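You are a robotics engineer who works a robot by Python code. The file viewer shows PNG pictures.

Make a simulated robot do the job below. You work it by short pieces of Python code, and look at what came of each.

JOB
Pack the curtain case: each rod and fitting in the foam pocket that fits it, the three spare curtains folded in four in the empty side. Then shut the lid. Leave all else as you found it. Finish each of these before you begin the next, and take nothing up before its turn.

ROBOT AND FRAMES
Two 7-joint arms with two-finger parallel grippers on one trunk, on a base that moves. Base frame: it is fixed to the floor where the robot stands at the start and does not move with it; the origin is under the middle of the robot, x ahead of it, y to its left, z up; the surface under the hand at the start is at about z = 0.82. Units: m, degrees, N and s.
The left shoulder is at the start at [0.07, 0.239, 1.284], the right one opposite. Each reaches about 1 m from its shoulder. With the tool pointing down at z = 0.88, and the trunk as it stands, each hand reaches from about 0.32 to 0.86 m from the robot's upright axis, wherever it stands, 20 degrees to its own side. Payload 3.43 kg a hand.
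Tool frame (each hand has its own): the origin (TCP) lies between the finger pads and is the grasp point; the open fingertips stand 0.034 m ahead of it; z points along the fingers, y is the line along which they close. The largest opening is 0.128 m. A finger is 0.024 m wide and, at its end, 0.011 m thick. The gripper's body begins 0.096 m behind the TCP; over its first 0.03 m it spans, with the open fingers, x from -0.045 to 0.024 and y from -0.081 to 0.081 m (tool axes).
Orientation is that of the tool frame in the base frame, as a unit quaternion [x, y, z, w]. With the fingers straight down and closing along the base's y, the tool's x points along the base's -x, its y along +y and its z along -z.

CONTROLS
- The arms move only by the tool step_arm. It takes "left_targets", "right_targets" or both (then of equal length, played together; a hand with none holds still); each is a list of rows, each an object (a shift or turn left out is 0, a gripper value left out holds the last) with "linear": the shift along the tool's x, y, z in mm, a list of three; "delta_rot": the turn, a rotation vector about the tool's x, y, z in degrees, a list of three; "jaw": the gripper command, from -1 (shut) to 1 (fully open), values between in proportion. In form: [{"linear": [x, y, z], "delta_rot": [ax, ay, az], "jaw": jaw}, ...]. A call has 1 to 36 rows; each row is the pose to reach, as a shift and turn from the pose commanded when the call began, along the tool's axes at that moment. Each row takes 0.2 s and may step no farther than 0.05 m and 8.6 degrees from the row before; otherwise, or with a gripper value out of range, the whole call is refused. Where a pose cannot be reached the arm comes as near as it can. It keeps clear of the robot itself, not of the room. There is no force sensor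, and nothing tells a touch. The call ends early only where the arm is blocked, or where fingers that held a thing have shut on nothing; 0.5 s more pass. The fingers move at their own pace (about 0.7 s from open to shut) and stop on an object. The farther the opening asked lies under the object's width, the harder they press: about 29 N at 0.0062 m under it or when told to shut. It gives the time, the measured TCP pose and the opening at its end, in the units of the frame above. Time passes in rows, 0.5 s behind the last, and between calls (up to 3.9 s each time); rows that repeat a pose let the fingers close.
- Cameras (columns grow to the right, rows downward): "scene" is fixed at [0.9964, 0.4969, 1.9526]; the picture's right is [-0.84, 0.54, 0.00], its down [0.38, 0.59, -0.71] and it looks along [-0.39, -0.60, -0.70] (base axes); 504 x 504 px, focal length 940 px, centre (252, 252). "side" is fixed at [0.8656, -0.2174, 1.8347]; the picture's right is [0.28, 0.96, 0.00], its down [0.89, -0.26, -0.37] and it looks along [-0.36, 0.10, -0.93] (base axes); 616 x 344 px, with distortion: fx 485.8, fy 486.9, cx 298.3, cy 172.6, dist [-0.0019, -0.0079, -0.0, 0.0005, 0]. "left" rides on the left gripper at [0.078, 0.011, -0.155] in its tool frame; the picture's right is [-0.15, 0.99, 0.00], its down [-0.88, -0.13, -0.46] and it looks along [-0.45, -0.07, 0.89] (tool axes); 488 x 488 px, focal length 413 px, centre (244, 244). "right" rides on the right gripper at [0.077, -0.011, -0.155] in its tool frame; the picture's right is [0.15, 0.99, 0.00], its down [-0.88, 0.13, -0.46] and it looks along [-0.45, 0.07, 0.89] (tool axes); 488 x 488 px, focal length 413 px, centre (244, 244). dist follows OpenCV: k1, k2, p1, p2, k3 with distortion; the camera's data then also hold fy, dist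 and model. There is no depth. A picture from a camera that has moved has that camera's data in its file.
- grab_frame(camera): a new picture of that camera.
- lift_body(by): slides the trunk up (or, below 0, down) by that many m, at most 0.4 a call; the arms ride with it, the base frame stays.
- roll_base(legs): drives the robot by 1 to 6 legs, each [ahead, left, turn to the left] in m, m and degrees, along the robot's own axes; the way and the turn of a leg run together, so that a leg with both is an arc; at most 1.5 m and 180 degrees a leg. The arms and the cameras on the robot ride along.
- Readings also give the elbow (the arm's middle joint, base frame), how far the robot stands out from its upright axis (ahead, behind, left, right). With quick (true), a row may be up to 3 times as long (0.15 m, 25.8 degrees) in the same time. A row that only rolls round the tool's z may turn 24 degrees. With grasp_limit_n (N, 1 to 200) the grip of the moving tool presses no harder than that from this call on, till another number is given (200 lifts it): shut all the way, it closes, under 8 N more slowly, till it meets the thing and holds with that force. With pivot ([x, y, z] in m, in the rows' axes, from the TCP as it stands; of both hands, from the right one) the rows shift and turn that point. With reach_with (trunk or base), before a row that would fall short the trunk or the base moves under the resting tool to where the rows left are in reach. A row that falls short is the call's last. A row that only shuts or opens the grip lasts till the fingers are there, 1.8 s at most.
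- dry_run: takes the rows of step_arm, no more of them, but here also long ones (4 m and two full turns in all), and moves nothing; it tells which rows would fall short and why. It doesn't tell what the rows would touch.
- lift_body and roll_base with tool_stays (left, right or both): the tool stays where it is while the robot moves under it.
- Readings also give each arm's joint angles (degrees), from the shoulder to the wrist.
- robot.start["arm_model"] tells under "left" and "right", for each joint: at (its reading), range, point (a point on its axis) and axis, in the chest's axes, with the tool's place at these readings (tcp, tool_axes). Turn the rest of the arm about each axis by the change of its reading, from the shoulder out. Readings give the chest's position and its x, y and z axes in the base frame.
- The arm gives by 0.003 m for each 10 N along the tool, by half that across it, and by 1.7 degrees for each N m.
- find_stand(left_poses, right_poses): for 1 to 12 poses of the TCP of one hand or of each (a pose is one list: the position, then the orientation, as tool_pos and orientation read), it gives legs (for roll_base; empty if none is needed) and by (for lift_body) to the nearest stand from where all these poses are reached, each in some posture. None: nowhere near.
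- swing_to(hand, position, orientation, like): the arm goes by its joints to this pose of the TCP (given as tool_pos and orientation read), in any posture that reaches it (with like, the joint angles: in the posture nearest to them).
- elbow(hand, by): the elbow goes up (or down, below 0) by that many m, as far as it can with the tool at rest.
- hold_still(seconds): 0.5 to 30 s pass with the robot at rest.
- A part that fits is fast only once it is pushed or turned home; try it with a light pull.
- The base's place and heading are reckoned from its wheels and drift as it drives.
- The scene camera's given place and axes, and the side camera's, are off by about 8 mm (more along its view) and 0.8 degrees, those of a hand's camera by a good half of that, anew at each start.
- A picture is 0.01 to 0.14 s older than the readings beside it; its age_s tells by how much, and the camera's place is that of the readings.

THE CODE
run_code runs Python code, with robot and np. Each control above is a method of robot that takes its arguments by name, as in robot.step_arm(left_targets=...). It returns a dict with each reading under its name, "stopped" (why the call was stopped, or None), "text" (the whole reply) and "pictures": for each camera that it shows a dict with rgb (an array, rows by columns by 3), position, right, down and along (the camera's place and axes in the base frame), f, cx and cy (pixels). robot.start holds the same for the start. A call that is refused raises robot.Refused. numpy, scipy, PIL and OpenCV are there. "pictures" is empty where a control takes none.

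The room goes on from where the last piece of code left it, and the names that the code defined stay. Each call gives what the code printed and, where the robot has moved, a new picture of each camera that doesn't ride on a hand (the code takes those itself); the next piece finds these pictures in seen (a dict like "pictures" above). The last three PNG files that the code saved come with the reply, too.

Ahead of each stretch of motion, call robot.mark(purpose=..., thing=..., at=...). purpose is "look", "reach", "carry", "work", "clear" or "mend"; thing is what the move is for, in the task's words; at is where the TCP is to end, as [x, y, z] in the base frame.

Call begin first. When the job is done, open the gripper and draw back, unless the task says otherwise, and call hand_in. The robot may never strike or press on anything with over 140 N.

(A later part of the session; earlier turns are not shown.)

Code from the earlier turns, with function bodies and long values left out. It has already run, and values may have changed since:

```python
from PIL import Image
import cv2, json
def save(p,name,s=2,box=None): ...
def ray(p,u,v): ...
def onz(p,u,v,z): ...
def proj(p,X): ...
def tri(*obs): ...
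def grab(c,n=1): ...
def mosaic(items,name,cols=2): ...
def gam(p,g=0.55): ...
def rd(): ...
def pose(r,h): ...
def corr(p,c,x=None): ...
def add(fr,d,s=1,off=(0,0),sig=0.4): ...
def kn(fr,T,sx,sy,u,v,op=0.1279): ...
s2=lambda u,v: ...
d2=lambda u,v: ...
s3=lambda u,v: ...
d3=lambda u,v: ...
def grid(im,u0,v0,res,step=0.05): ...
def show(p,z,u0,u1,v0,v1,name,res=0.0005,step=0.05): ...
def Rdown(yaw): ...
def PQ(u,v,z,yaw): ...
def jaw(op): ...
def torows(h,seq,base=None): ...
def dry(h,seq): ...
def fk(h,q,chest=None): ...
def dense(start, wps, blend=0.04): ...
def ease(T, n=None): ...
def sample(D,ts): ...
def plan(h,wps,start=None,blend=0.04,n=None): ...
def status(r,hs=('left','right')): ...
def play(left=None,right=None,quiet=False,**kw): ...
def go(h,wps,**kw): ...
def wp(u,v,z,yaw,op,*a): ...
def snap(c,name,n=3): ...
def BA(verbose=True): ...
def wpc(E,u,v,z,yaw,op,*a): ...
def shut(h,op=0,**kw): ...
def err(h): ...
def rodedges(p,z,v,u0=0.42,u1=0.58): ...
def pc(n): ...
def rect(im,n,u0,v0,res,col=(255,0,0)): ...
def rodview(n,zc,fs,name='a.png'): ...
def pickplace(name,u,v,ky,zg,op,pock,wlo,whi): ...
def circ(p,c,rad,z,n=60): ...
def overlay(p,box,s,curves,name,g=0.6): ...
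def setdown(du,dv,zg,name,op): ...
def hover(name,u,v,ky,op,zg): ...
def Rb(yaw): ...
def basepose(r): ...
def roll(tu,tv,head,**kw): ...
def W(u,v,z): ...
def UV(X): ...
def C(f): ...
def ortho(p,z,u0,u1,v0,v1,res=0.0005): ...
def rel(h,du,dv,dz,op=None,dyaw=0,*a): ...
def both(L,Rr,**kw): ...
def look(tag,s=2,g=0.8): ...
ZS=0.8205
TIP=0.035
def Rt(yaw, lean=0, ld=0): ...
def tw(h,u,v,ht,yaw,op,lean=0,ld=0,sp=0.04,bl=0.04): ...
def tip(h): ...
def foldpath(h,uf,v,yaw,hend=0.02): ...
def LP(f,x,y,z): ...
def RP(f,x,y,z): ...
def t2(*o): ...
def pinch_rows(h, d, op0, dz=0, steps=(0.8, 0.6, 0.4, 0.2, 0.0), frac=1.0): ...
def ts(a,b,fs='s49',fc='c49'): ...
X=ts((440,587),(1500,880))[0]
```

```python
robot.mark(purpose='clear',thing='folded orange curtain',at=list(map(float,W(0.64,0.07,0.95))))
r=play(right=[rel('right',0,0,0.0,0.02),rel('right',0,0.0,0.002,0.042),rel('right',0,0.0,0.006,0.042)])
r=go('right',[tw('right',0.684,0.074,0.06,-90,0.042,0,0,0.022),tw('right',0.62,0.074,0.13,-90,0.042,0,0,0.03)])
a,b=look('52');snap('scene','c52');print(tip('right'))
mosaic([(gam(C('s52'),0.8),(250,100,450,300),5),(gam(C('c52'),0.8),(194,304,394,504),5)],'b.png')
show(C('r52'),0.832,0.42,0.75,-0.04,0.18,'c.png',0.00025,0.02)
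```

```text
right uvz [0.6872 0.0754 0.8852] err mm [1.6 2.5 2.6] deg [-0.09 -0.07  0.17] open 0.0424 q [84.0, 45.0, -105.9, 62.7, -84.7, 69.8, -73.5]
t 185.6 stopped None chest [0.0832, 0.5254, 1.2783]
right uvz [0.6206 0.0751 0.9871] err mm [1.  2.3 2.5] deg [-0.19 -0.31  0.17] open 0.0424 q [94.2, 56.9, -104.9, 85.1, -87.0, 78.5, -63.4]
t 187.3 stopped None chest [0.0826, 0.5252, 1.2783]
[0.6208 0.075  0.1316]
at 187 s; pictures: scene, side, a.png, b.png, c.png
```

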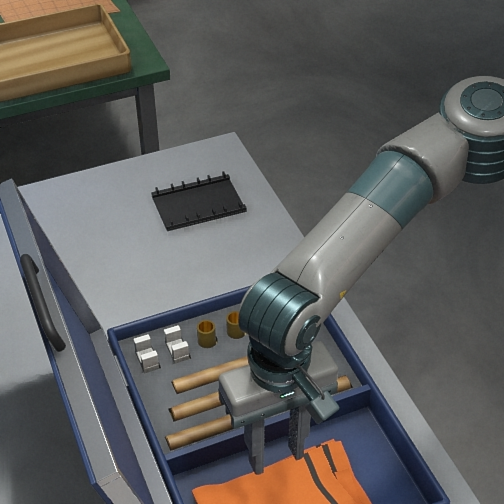

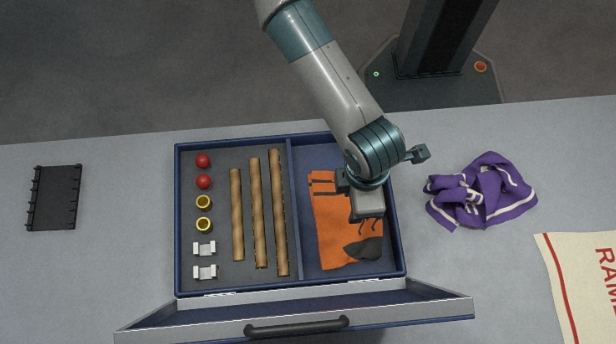

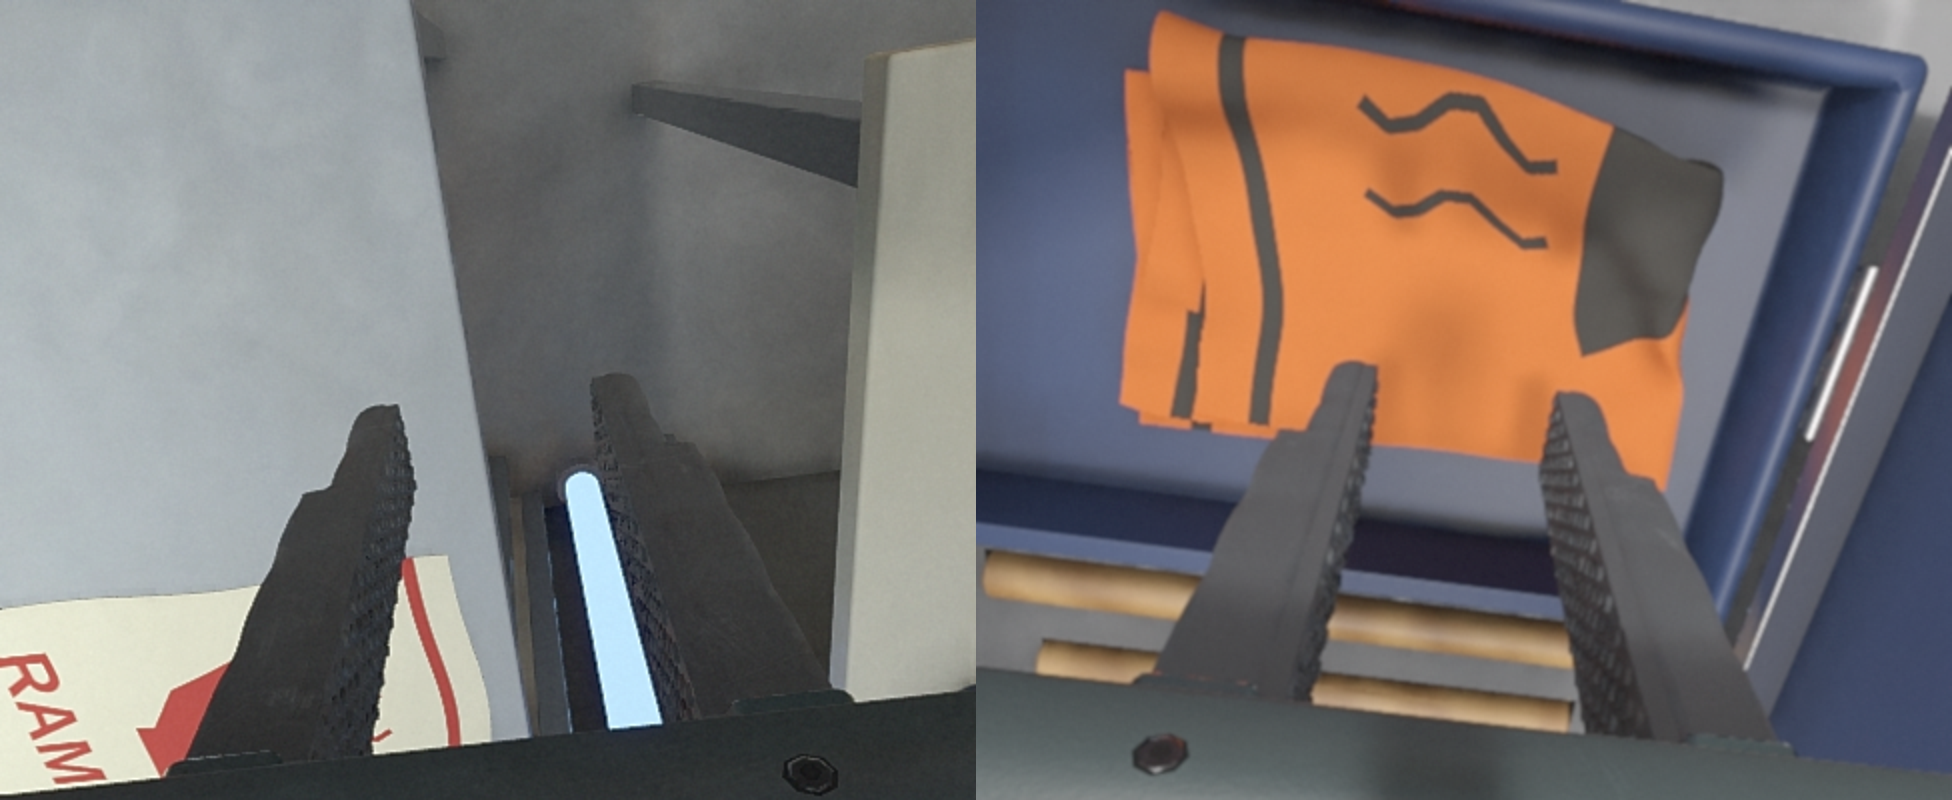

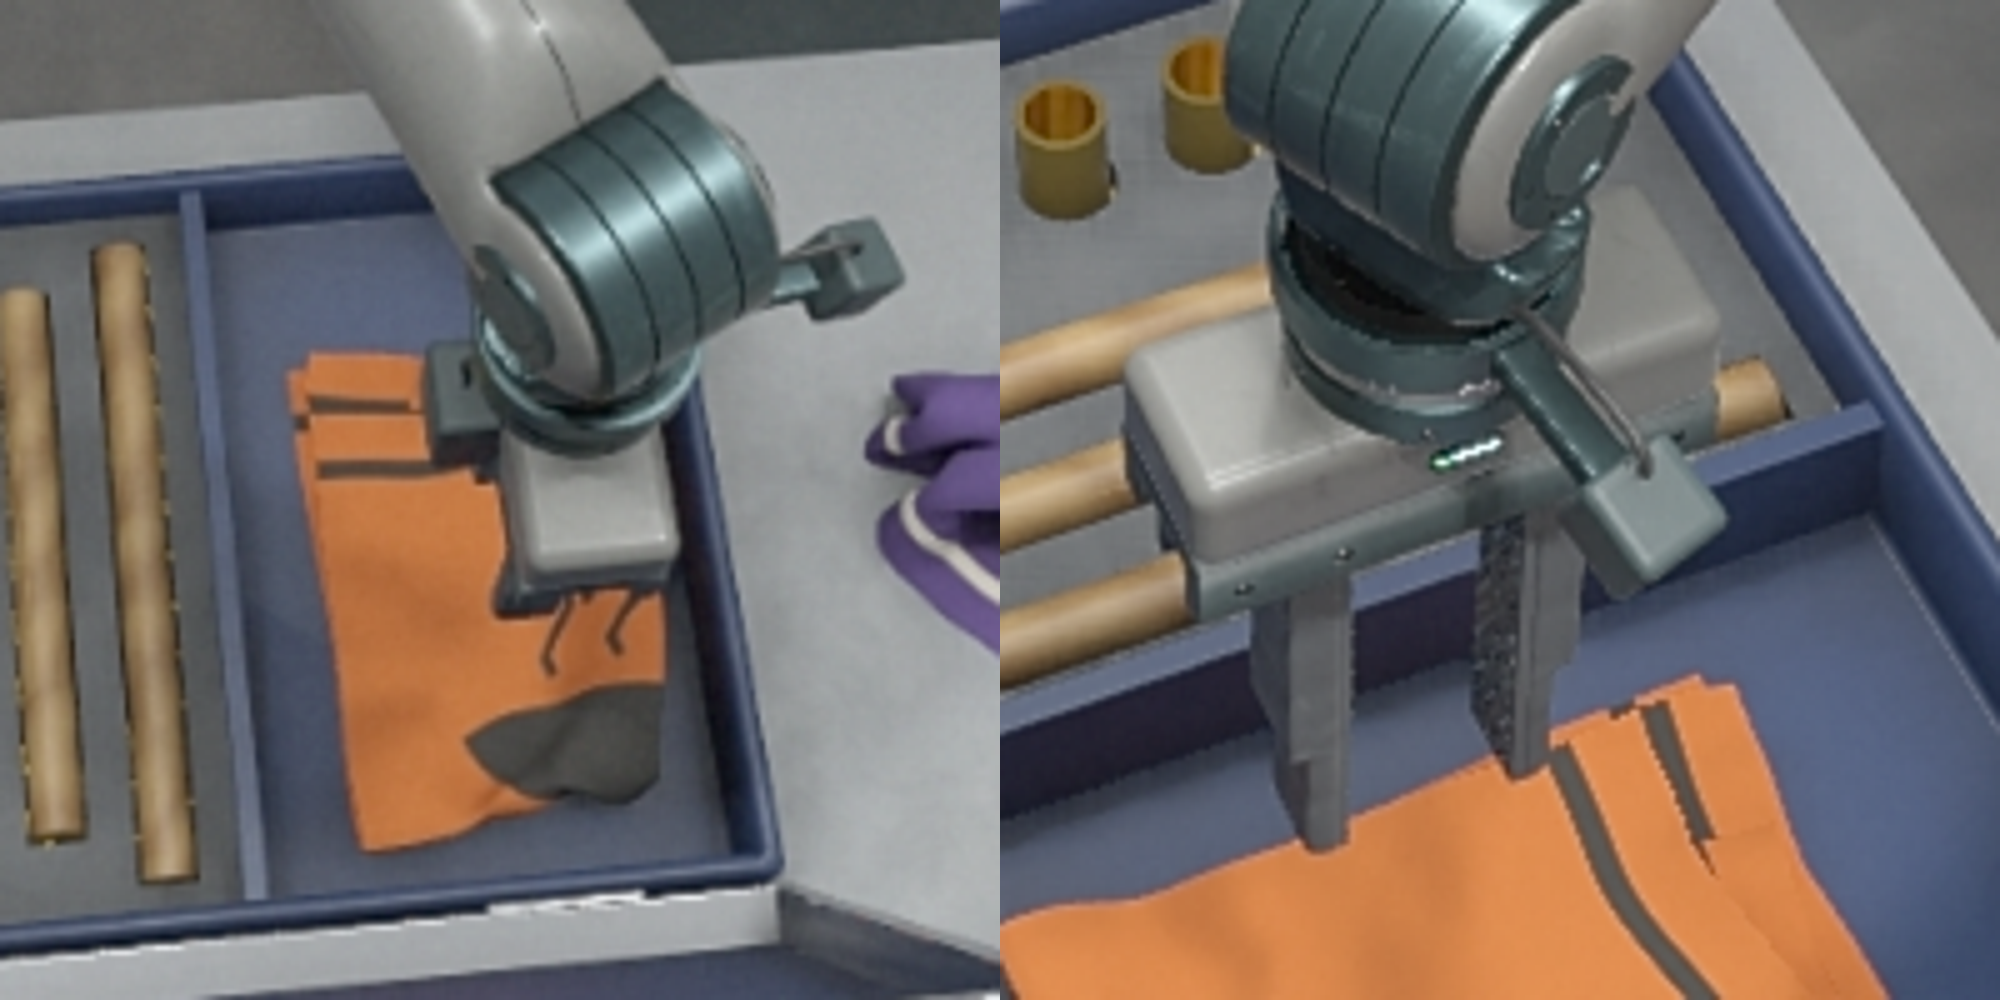

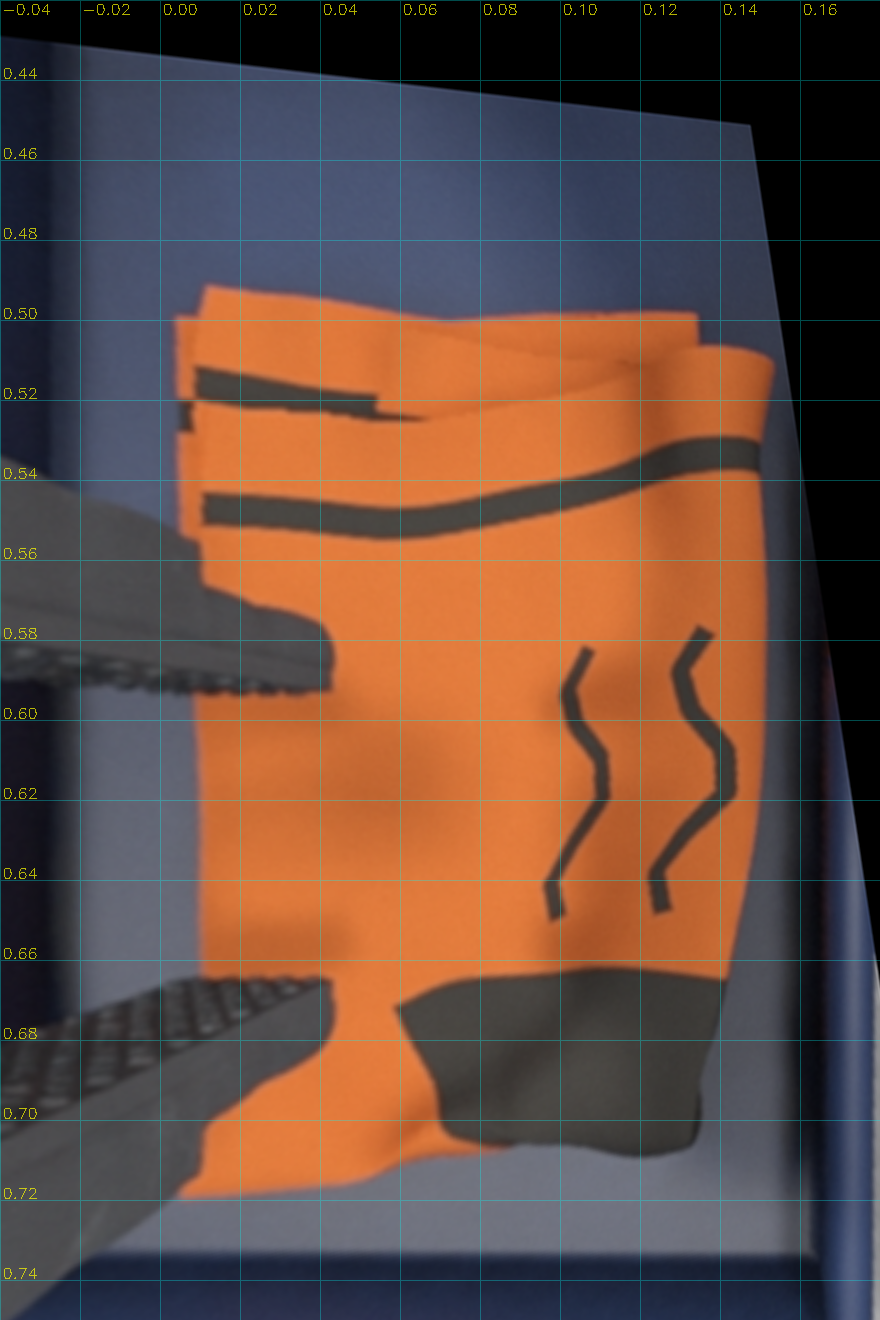

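```python
p=snap('right','r52',10);q=snap('scene','c52',10)
def enh(p,box,s,lo=60,hi=200):
    im=np.array(Image.fromarray(p['rgb']).crop(box).resize(((box[2]-box[0])*s,(box[3]-box[1])*s),Image.BICUBIC)).astype(float)
    g=im.mean(2);m=np.median(g);b=cv2.GaussianBlur(g,(0,0),25)
    return np.clip(128+(g-b)*9,0,255).astype(np.uint8)
Image.fromarray(enh(p,(60,0,170,230),6)).save('a.png')
Image.fromarray(enh(q,(290,430,385,504),12)).save('b.png')
save(C('r50'),'c.png',6,(80,0,230,230))
```

```text
at 187 s; pictures: a.png, b.png, c.png
```

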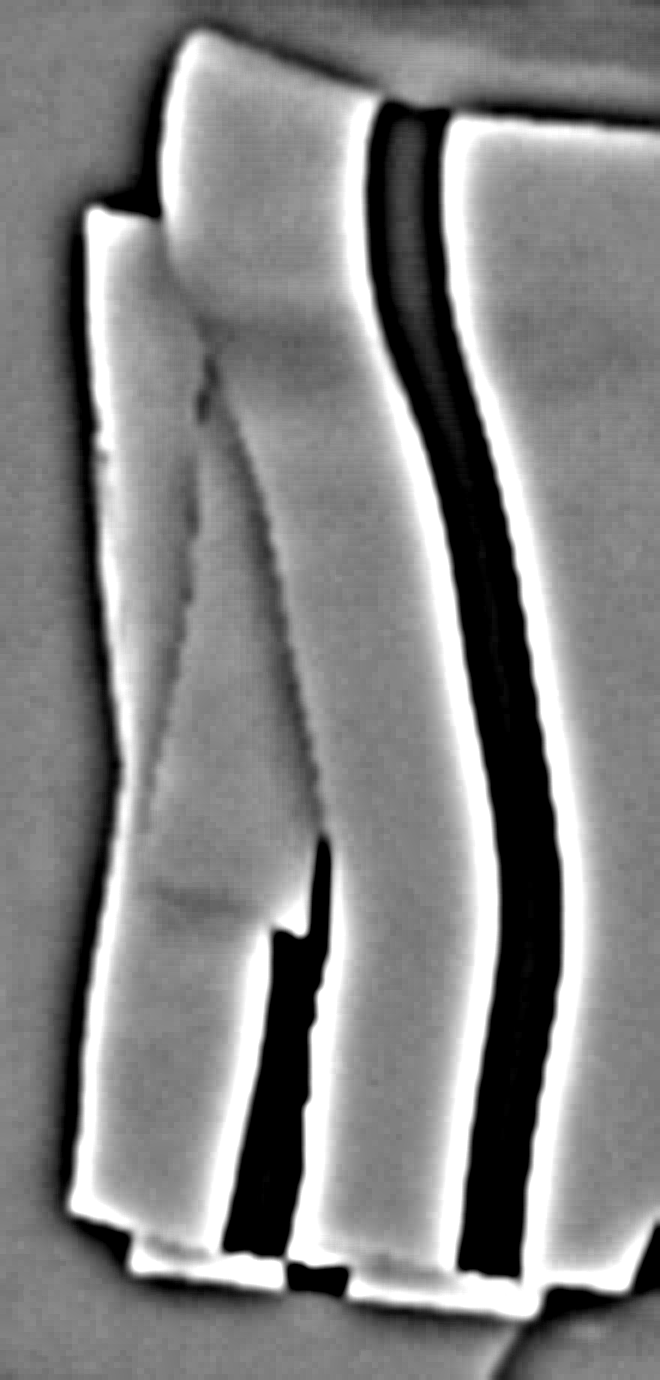

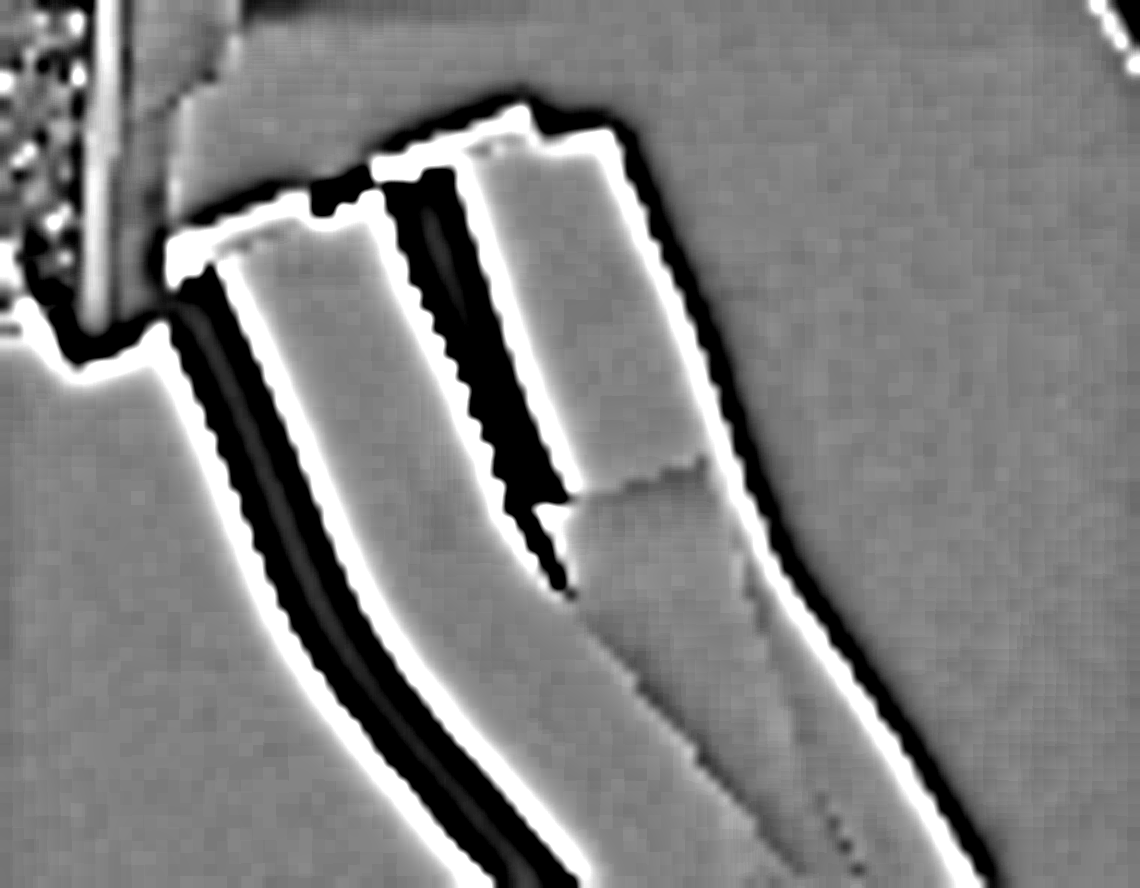

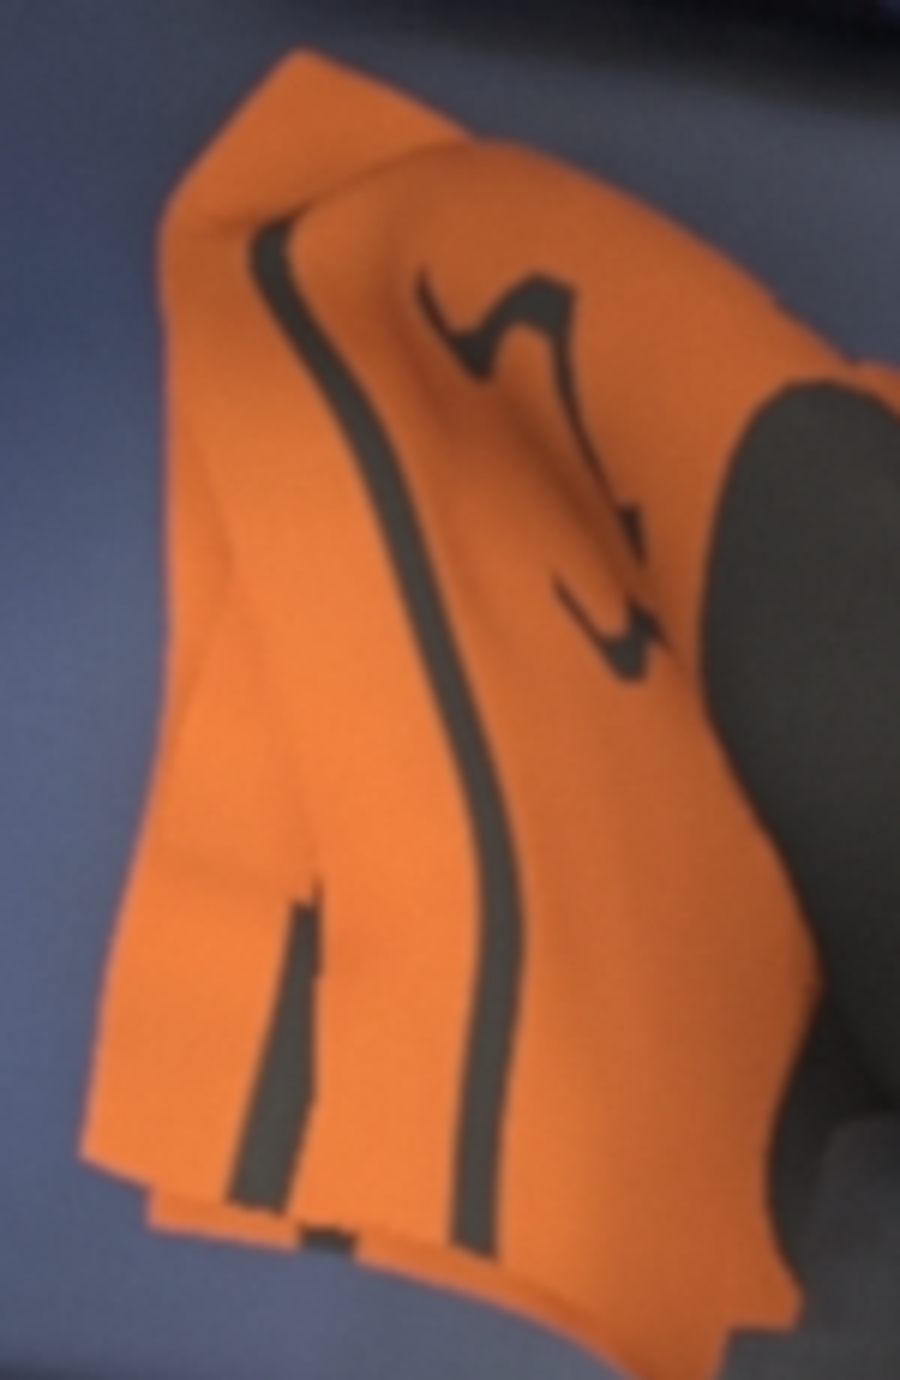

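```python
print('L3 corner',UV(onz(C('r52'),60+143/6,880/6,0.8295)),UV(onz(C('c52'),290+708/12,430+460/12,0.8295)),'edge',UV(onz(C('r52'),60+200/6,480/6,0.8295)),'L4 edge',UV(onz(C('r52'),60+322/6,820/6,0.830)),UV(onz(C('r52'),60+312/6,1240/6,0.830)))
robot.mark(purpose='mend',thing='folded orange curtain',at=list(map(float,W(0.49,0.034,0.864))))
r=go('right',[tw('right',0.50,0.069,0.07,-90,0.024,0,0,0.035),tw('right',0.488,0.069,0.022,-90,0.024,0,0,0.018)])
print(tip('right'))
p=snap('right','r53',5);save(gam(p,0.8),'a.png',3)
show(C('r53'),0.8295,0.45,0.58,-0.02,0.15,'c.png',0.00015,0.01)
```

```text
L3 corner [0.5014 0.0577 0.8295] [0.5022 0.0556 0.8295] edge [0.5094 0.107  0.8295] L4 edge [0.524  0.0689 0.83  ] [0.5229 0.0112 0.83  ]
right uvz [0.489  0.0699 0.8785] err mm [1.4 2.1 1.9] deg [-0.43 -0.21  0.17] open 0.0242 q [86.8, 69.4, -112.1, 106.0, -99.2, 66.1, -52.0]
t 189.7 stopped None chest [0.0822, 0.5251, 1.2782]
[0.4892 0.0697 0.023 ]
at 190 s; pictures: scene, side, a.png, c.png
```

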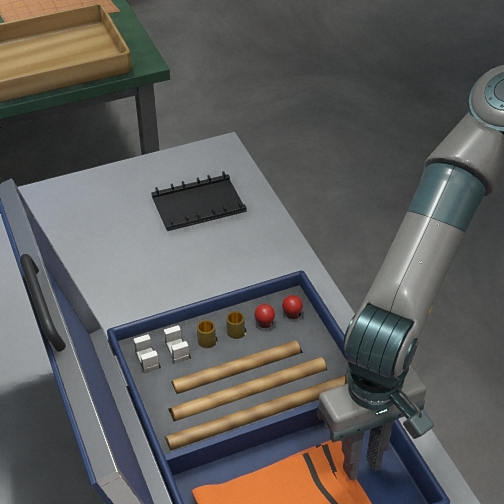

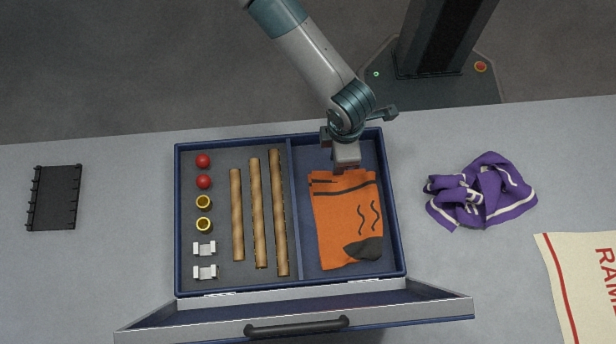

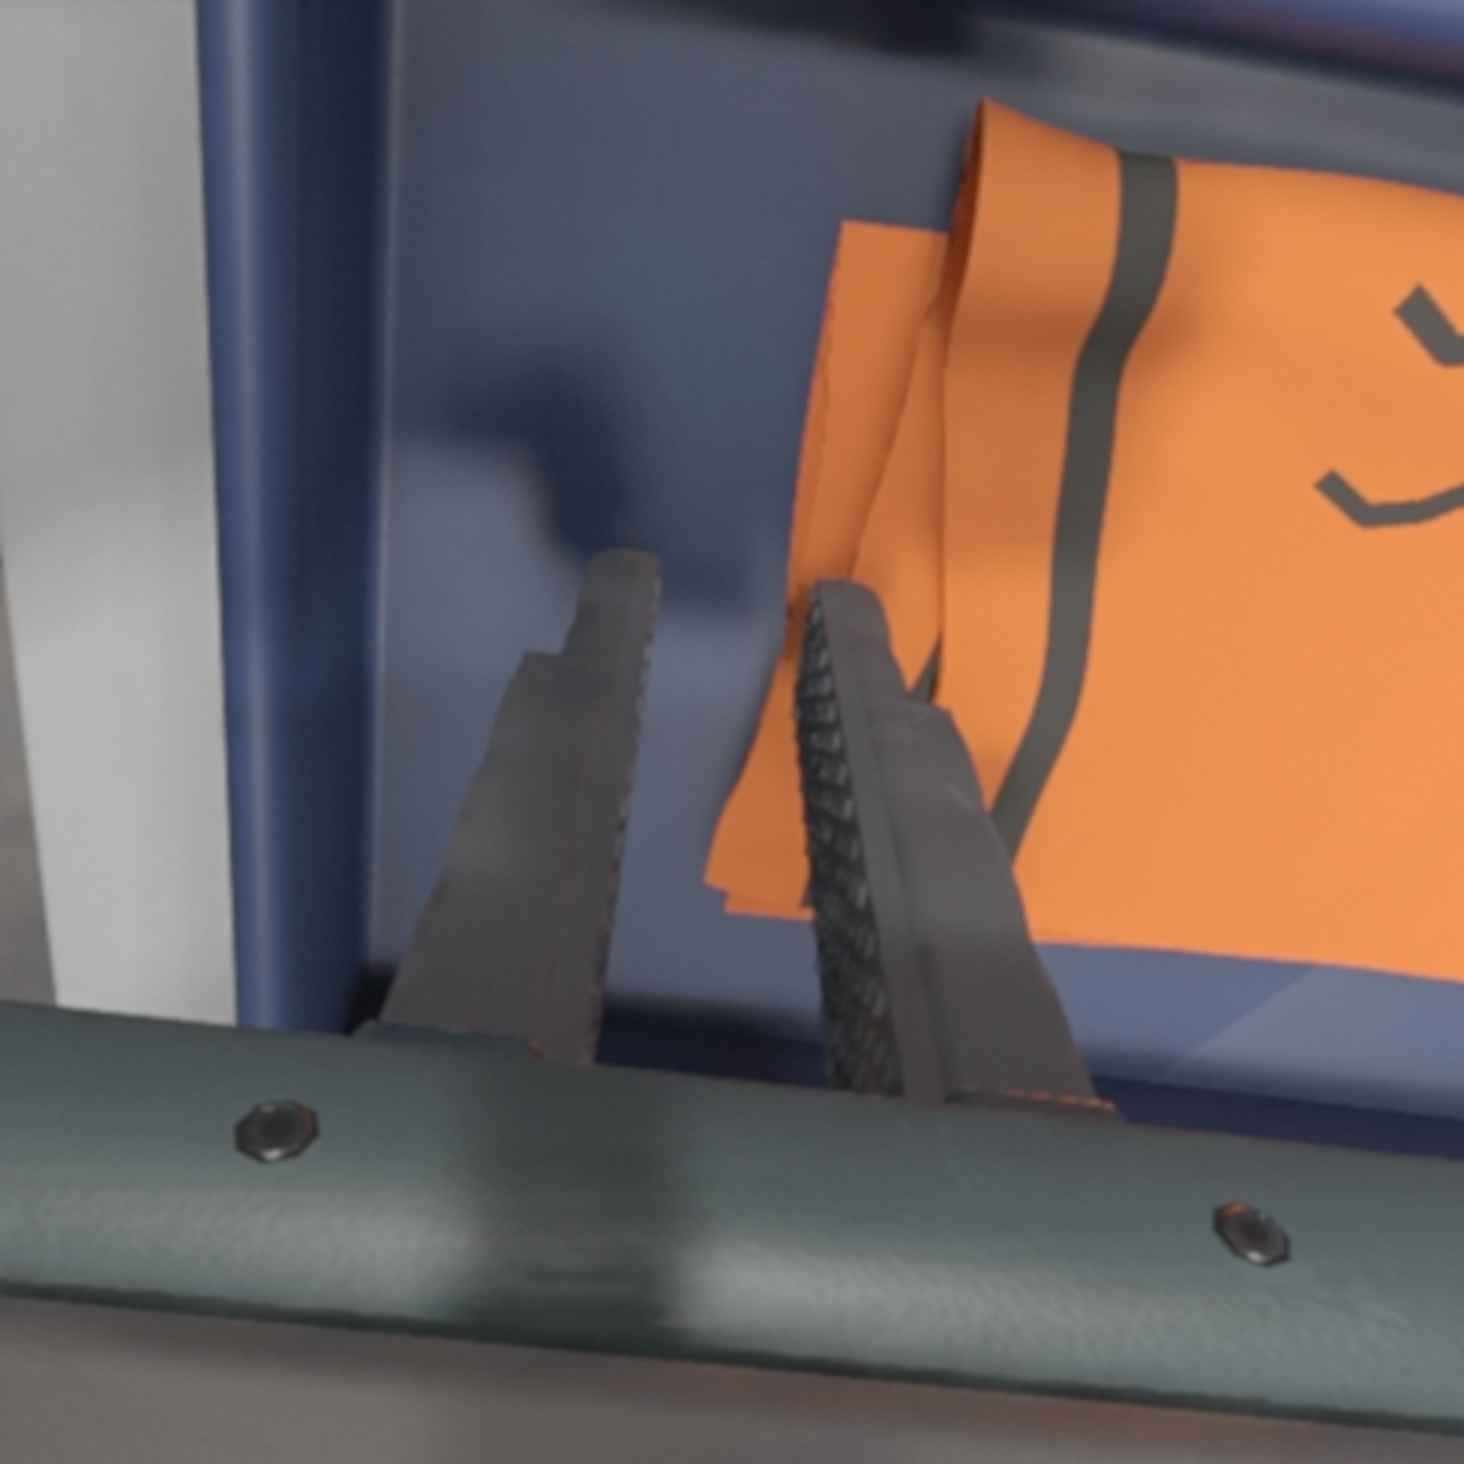

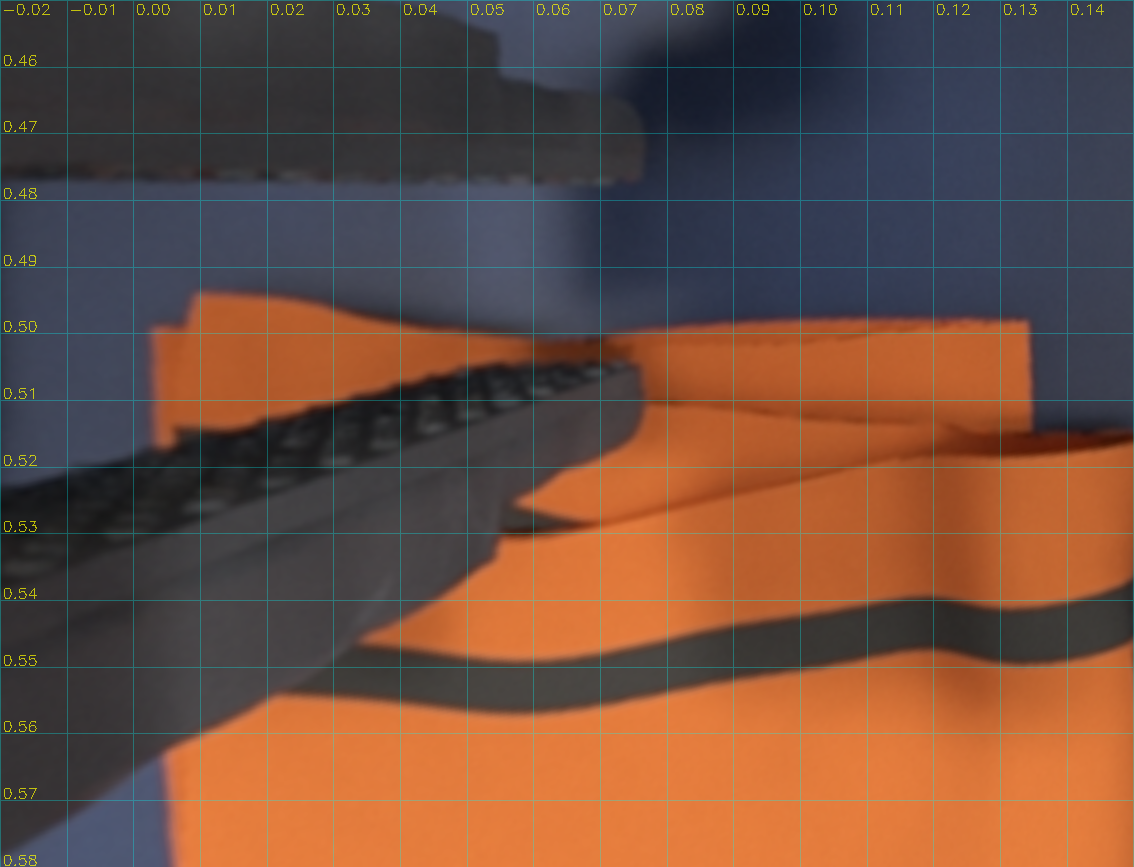

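```python
look('60')
print(tip('right'), tip('left'))
```

```text
[0.4892 0.0697 0.023 ] [0.5207 0.9475 0.2214]
at 190 s; pictures: a.png
```

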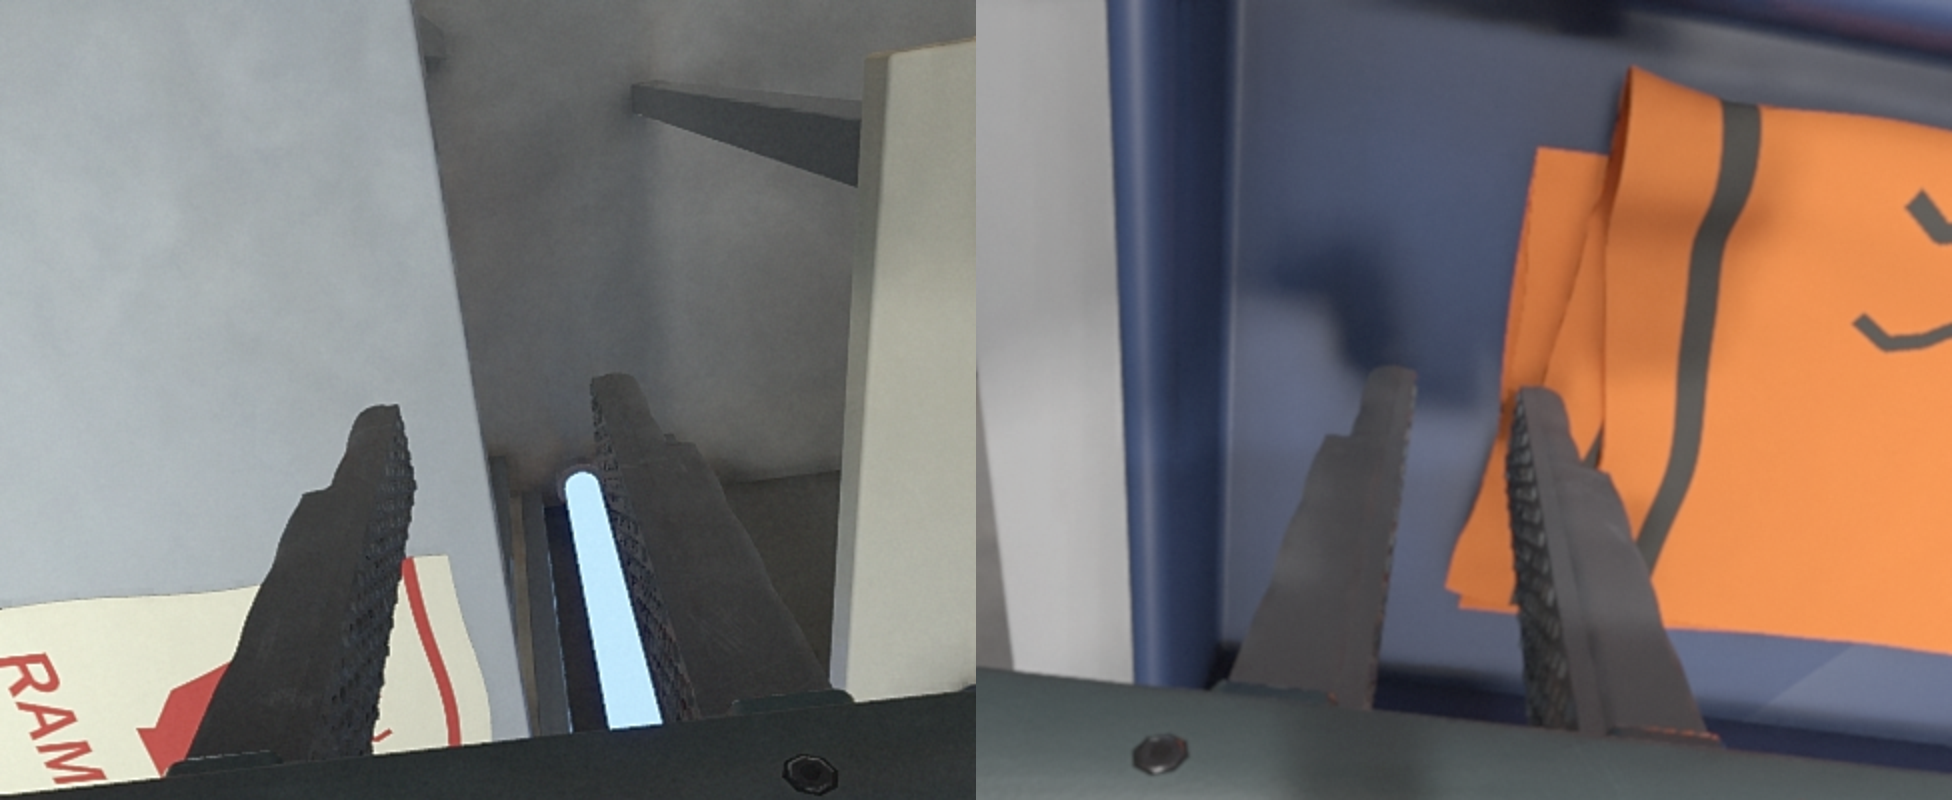

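```python
robot.mark(purpose='mend',thing='orange curtain',at=list(map(float,W(0.4975,0.034,ZS+0.0065+TIP))))
go('right',[tw('right',0.4975,0.0697,0.014,-90,0.024,sp=0.012,bl=0.004),tw('right',0.4975,0.0697,0.0065,-90,0.024,sp=0.006,bl=0.001),tw('right',0.4975,0.057,0.0065,-90,0.024,sp=0.006)])
print(tip('right'))
look('61')
```

```text
right uvz [0.4997 0.061  0.8674] err mm [3.1 4.9 6.3] deg [ 0.02 -0.73  0.41] open 0.0242 q [85.2, 68.6, -111.7, 102.5, -98.3, 64.2, -55.0]
t 191.2 stopped None chest [0.0816, 0.5265, 1.2782]
[0.5001 0.0611 0.0119]
at 191 s; pictures: scene, side, a.png
```

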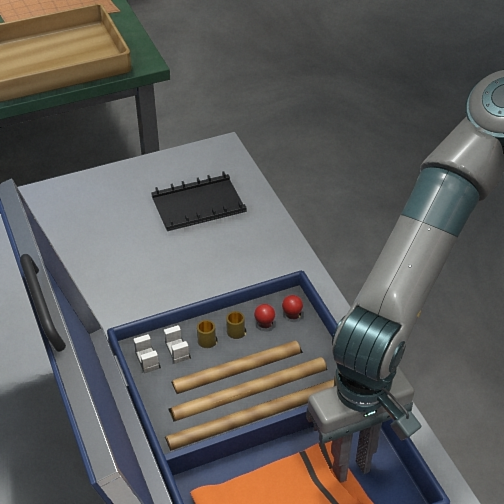

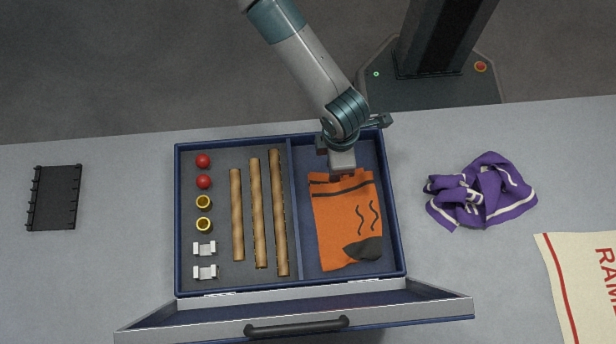

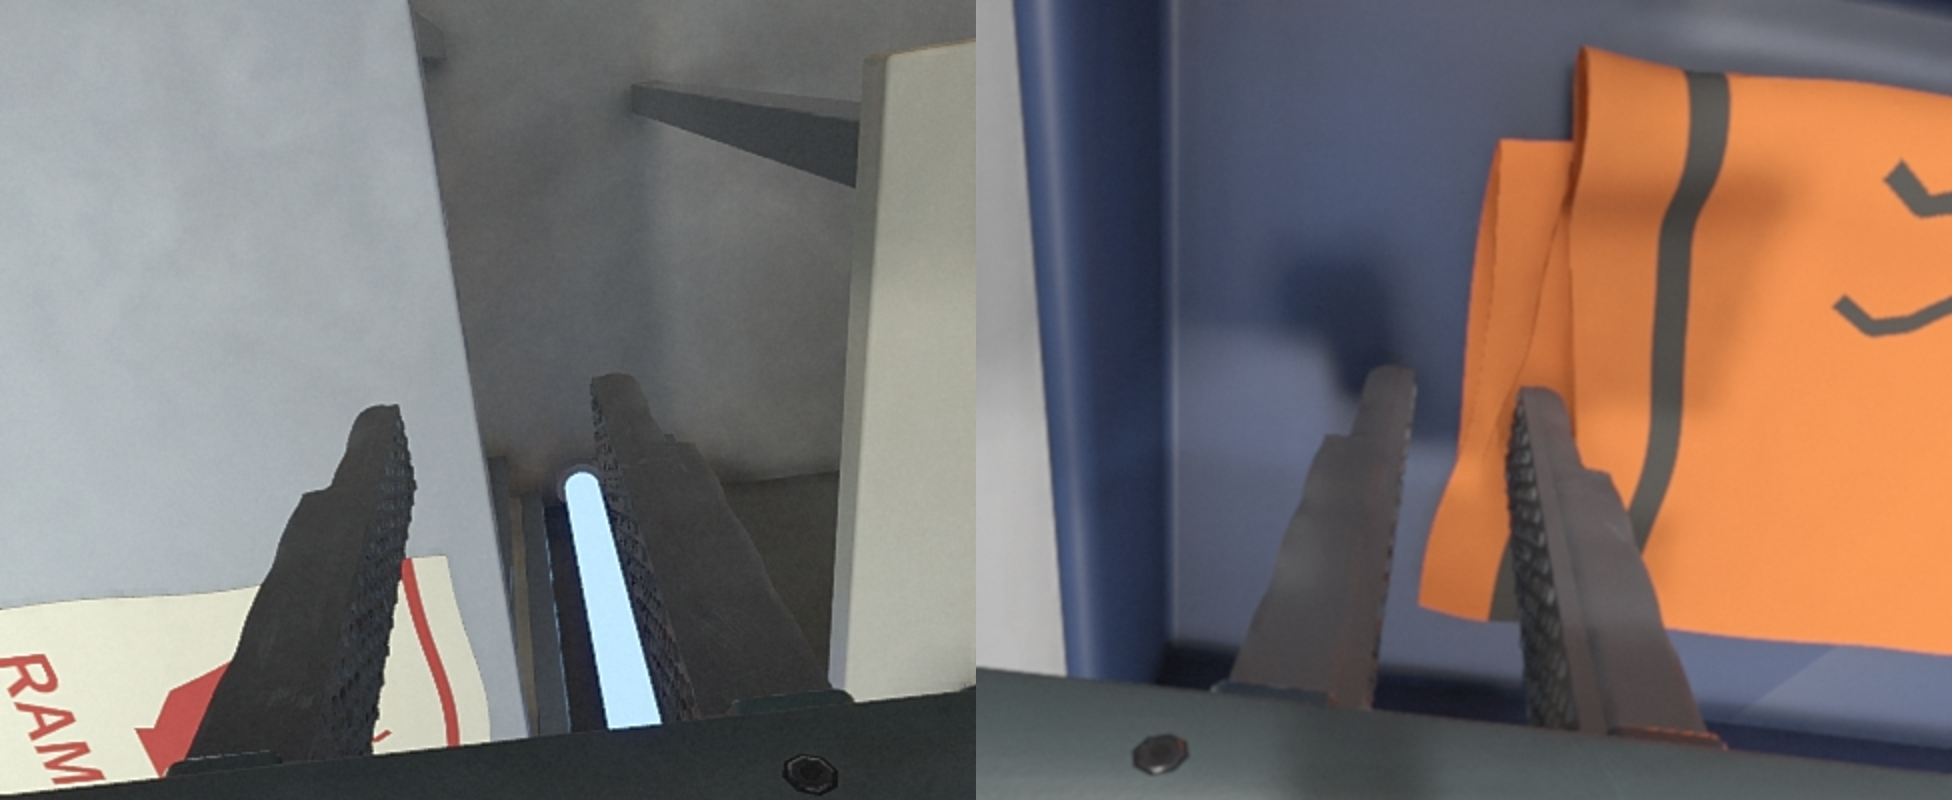

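```python
a=grid(ortho(C('r60'),0.830,0.47,0.59,-0.03,0.17,0.00025),0.47,-0.03,0.00025,0.02)
b=grid(ortho(C('r61'),0.830,0.47,0.59,-0.03,0.17,0.00025),0.47,-0.03,0.00025,0.02)
Image.fromarray(np.vstack([a,b])).save('b.png')
```

```text
at 191 s; pictures: b.png
```

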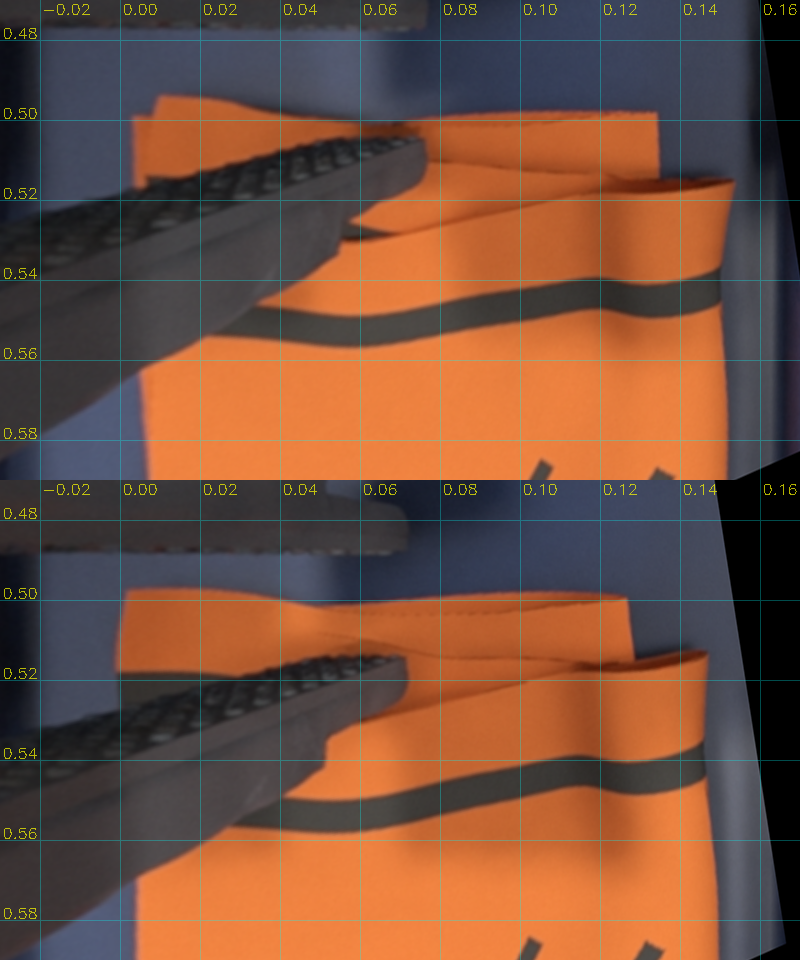

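```python
robot.mark(purpose='mend',thing='orange curtain',at=list(map(float,W(0.508,0.080,ZS+0.022+TIP))))
go('right',[tw('right',0.4985,0.060,0.028,-92,0.026,sp=0.02,bl=0.01),tw('right',0.507,0.080,0.036,-150,0.041,2,108,sp=0.03,bl=0.01),tw('right',0.507,0.080,0.026,-162,0.041,2,108,sp=0.02)])
print(tip('right'))
look('62')
show(C('r62'),0.831,0.46,0.58,-0.03,0.17,'b.png',0.0002,0.02)
```

```text
right uvz [0.5077 0.0822 0.8828] err mm [1.5 2.2 2.2] deg [-0.07  0.01 -0.24] open 0.0393 q [85.1, 66.5, -109.2, 104.9, -100.7, 68.3, 22.6]
t 194.0 stopped None chest [0.0824, 0.5252, 1.2802]
[0.5081 0.081  0.0273]
at 194 s; pictures: scene, side, a.png, b.png
```

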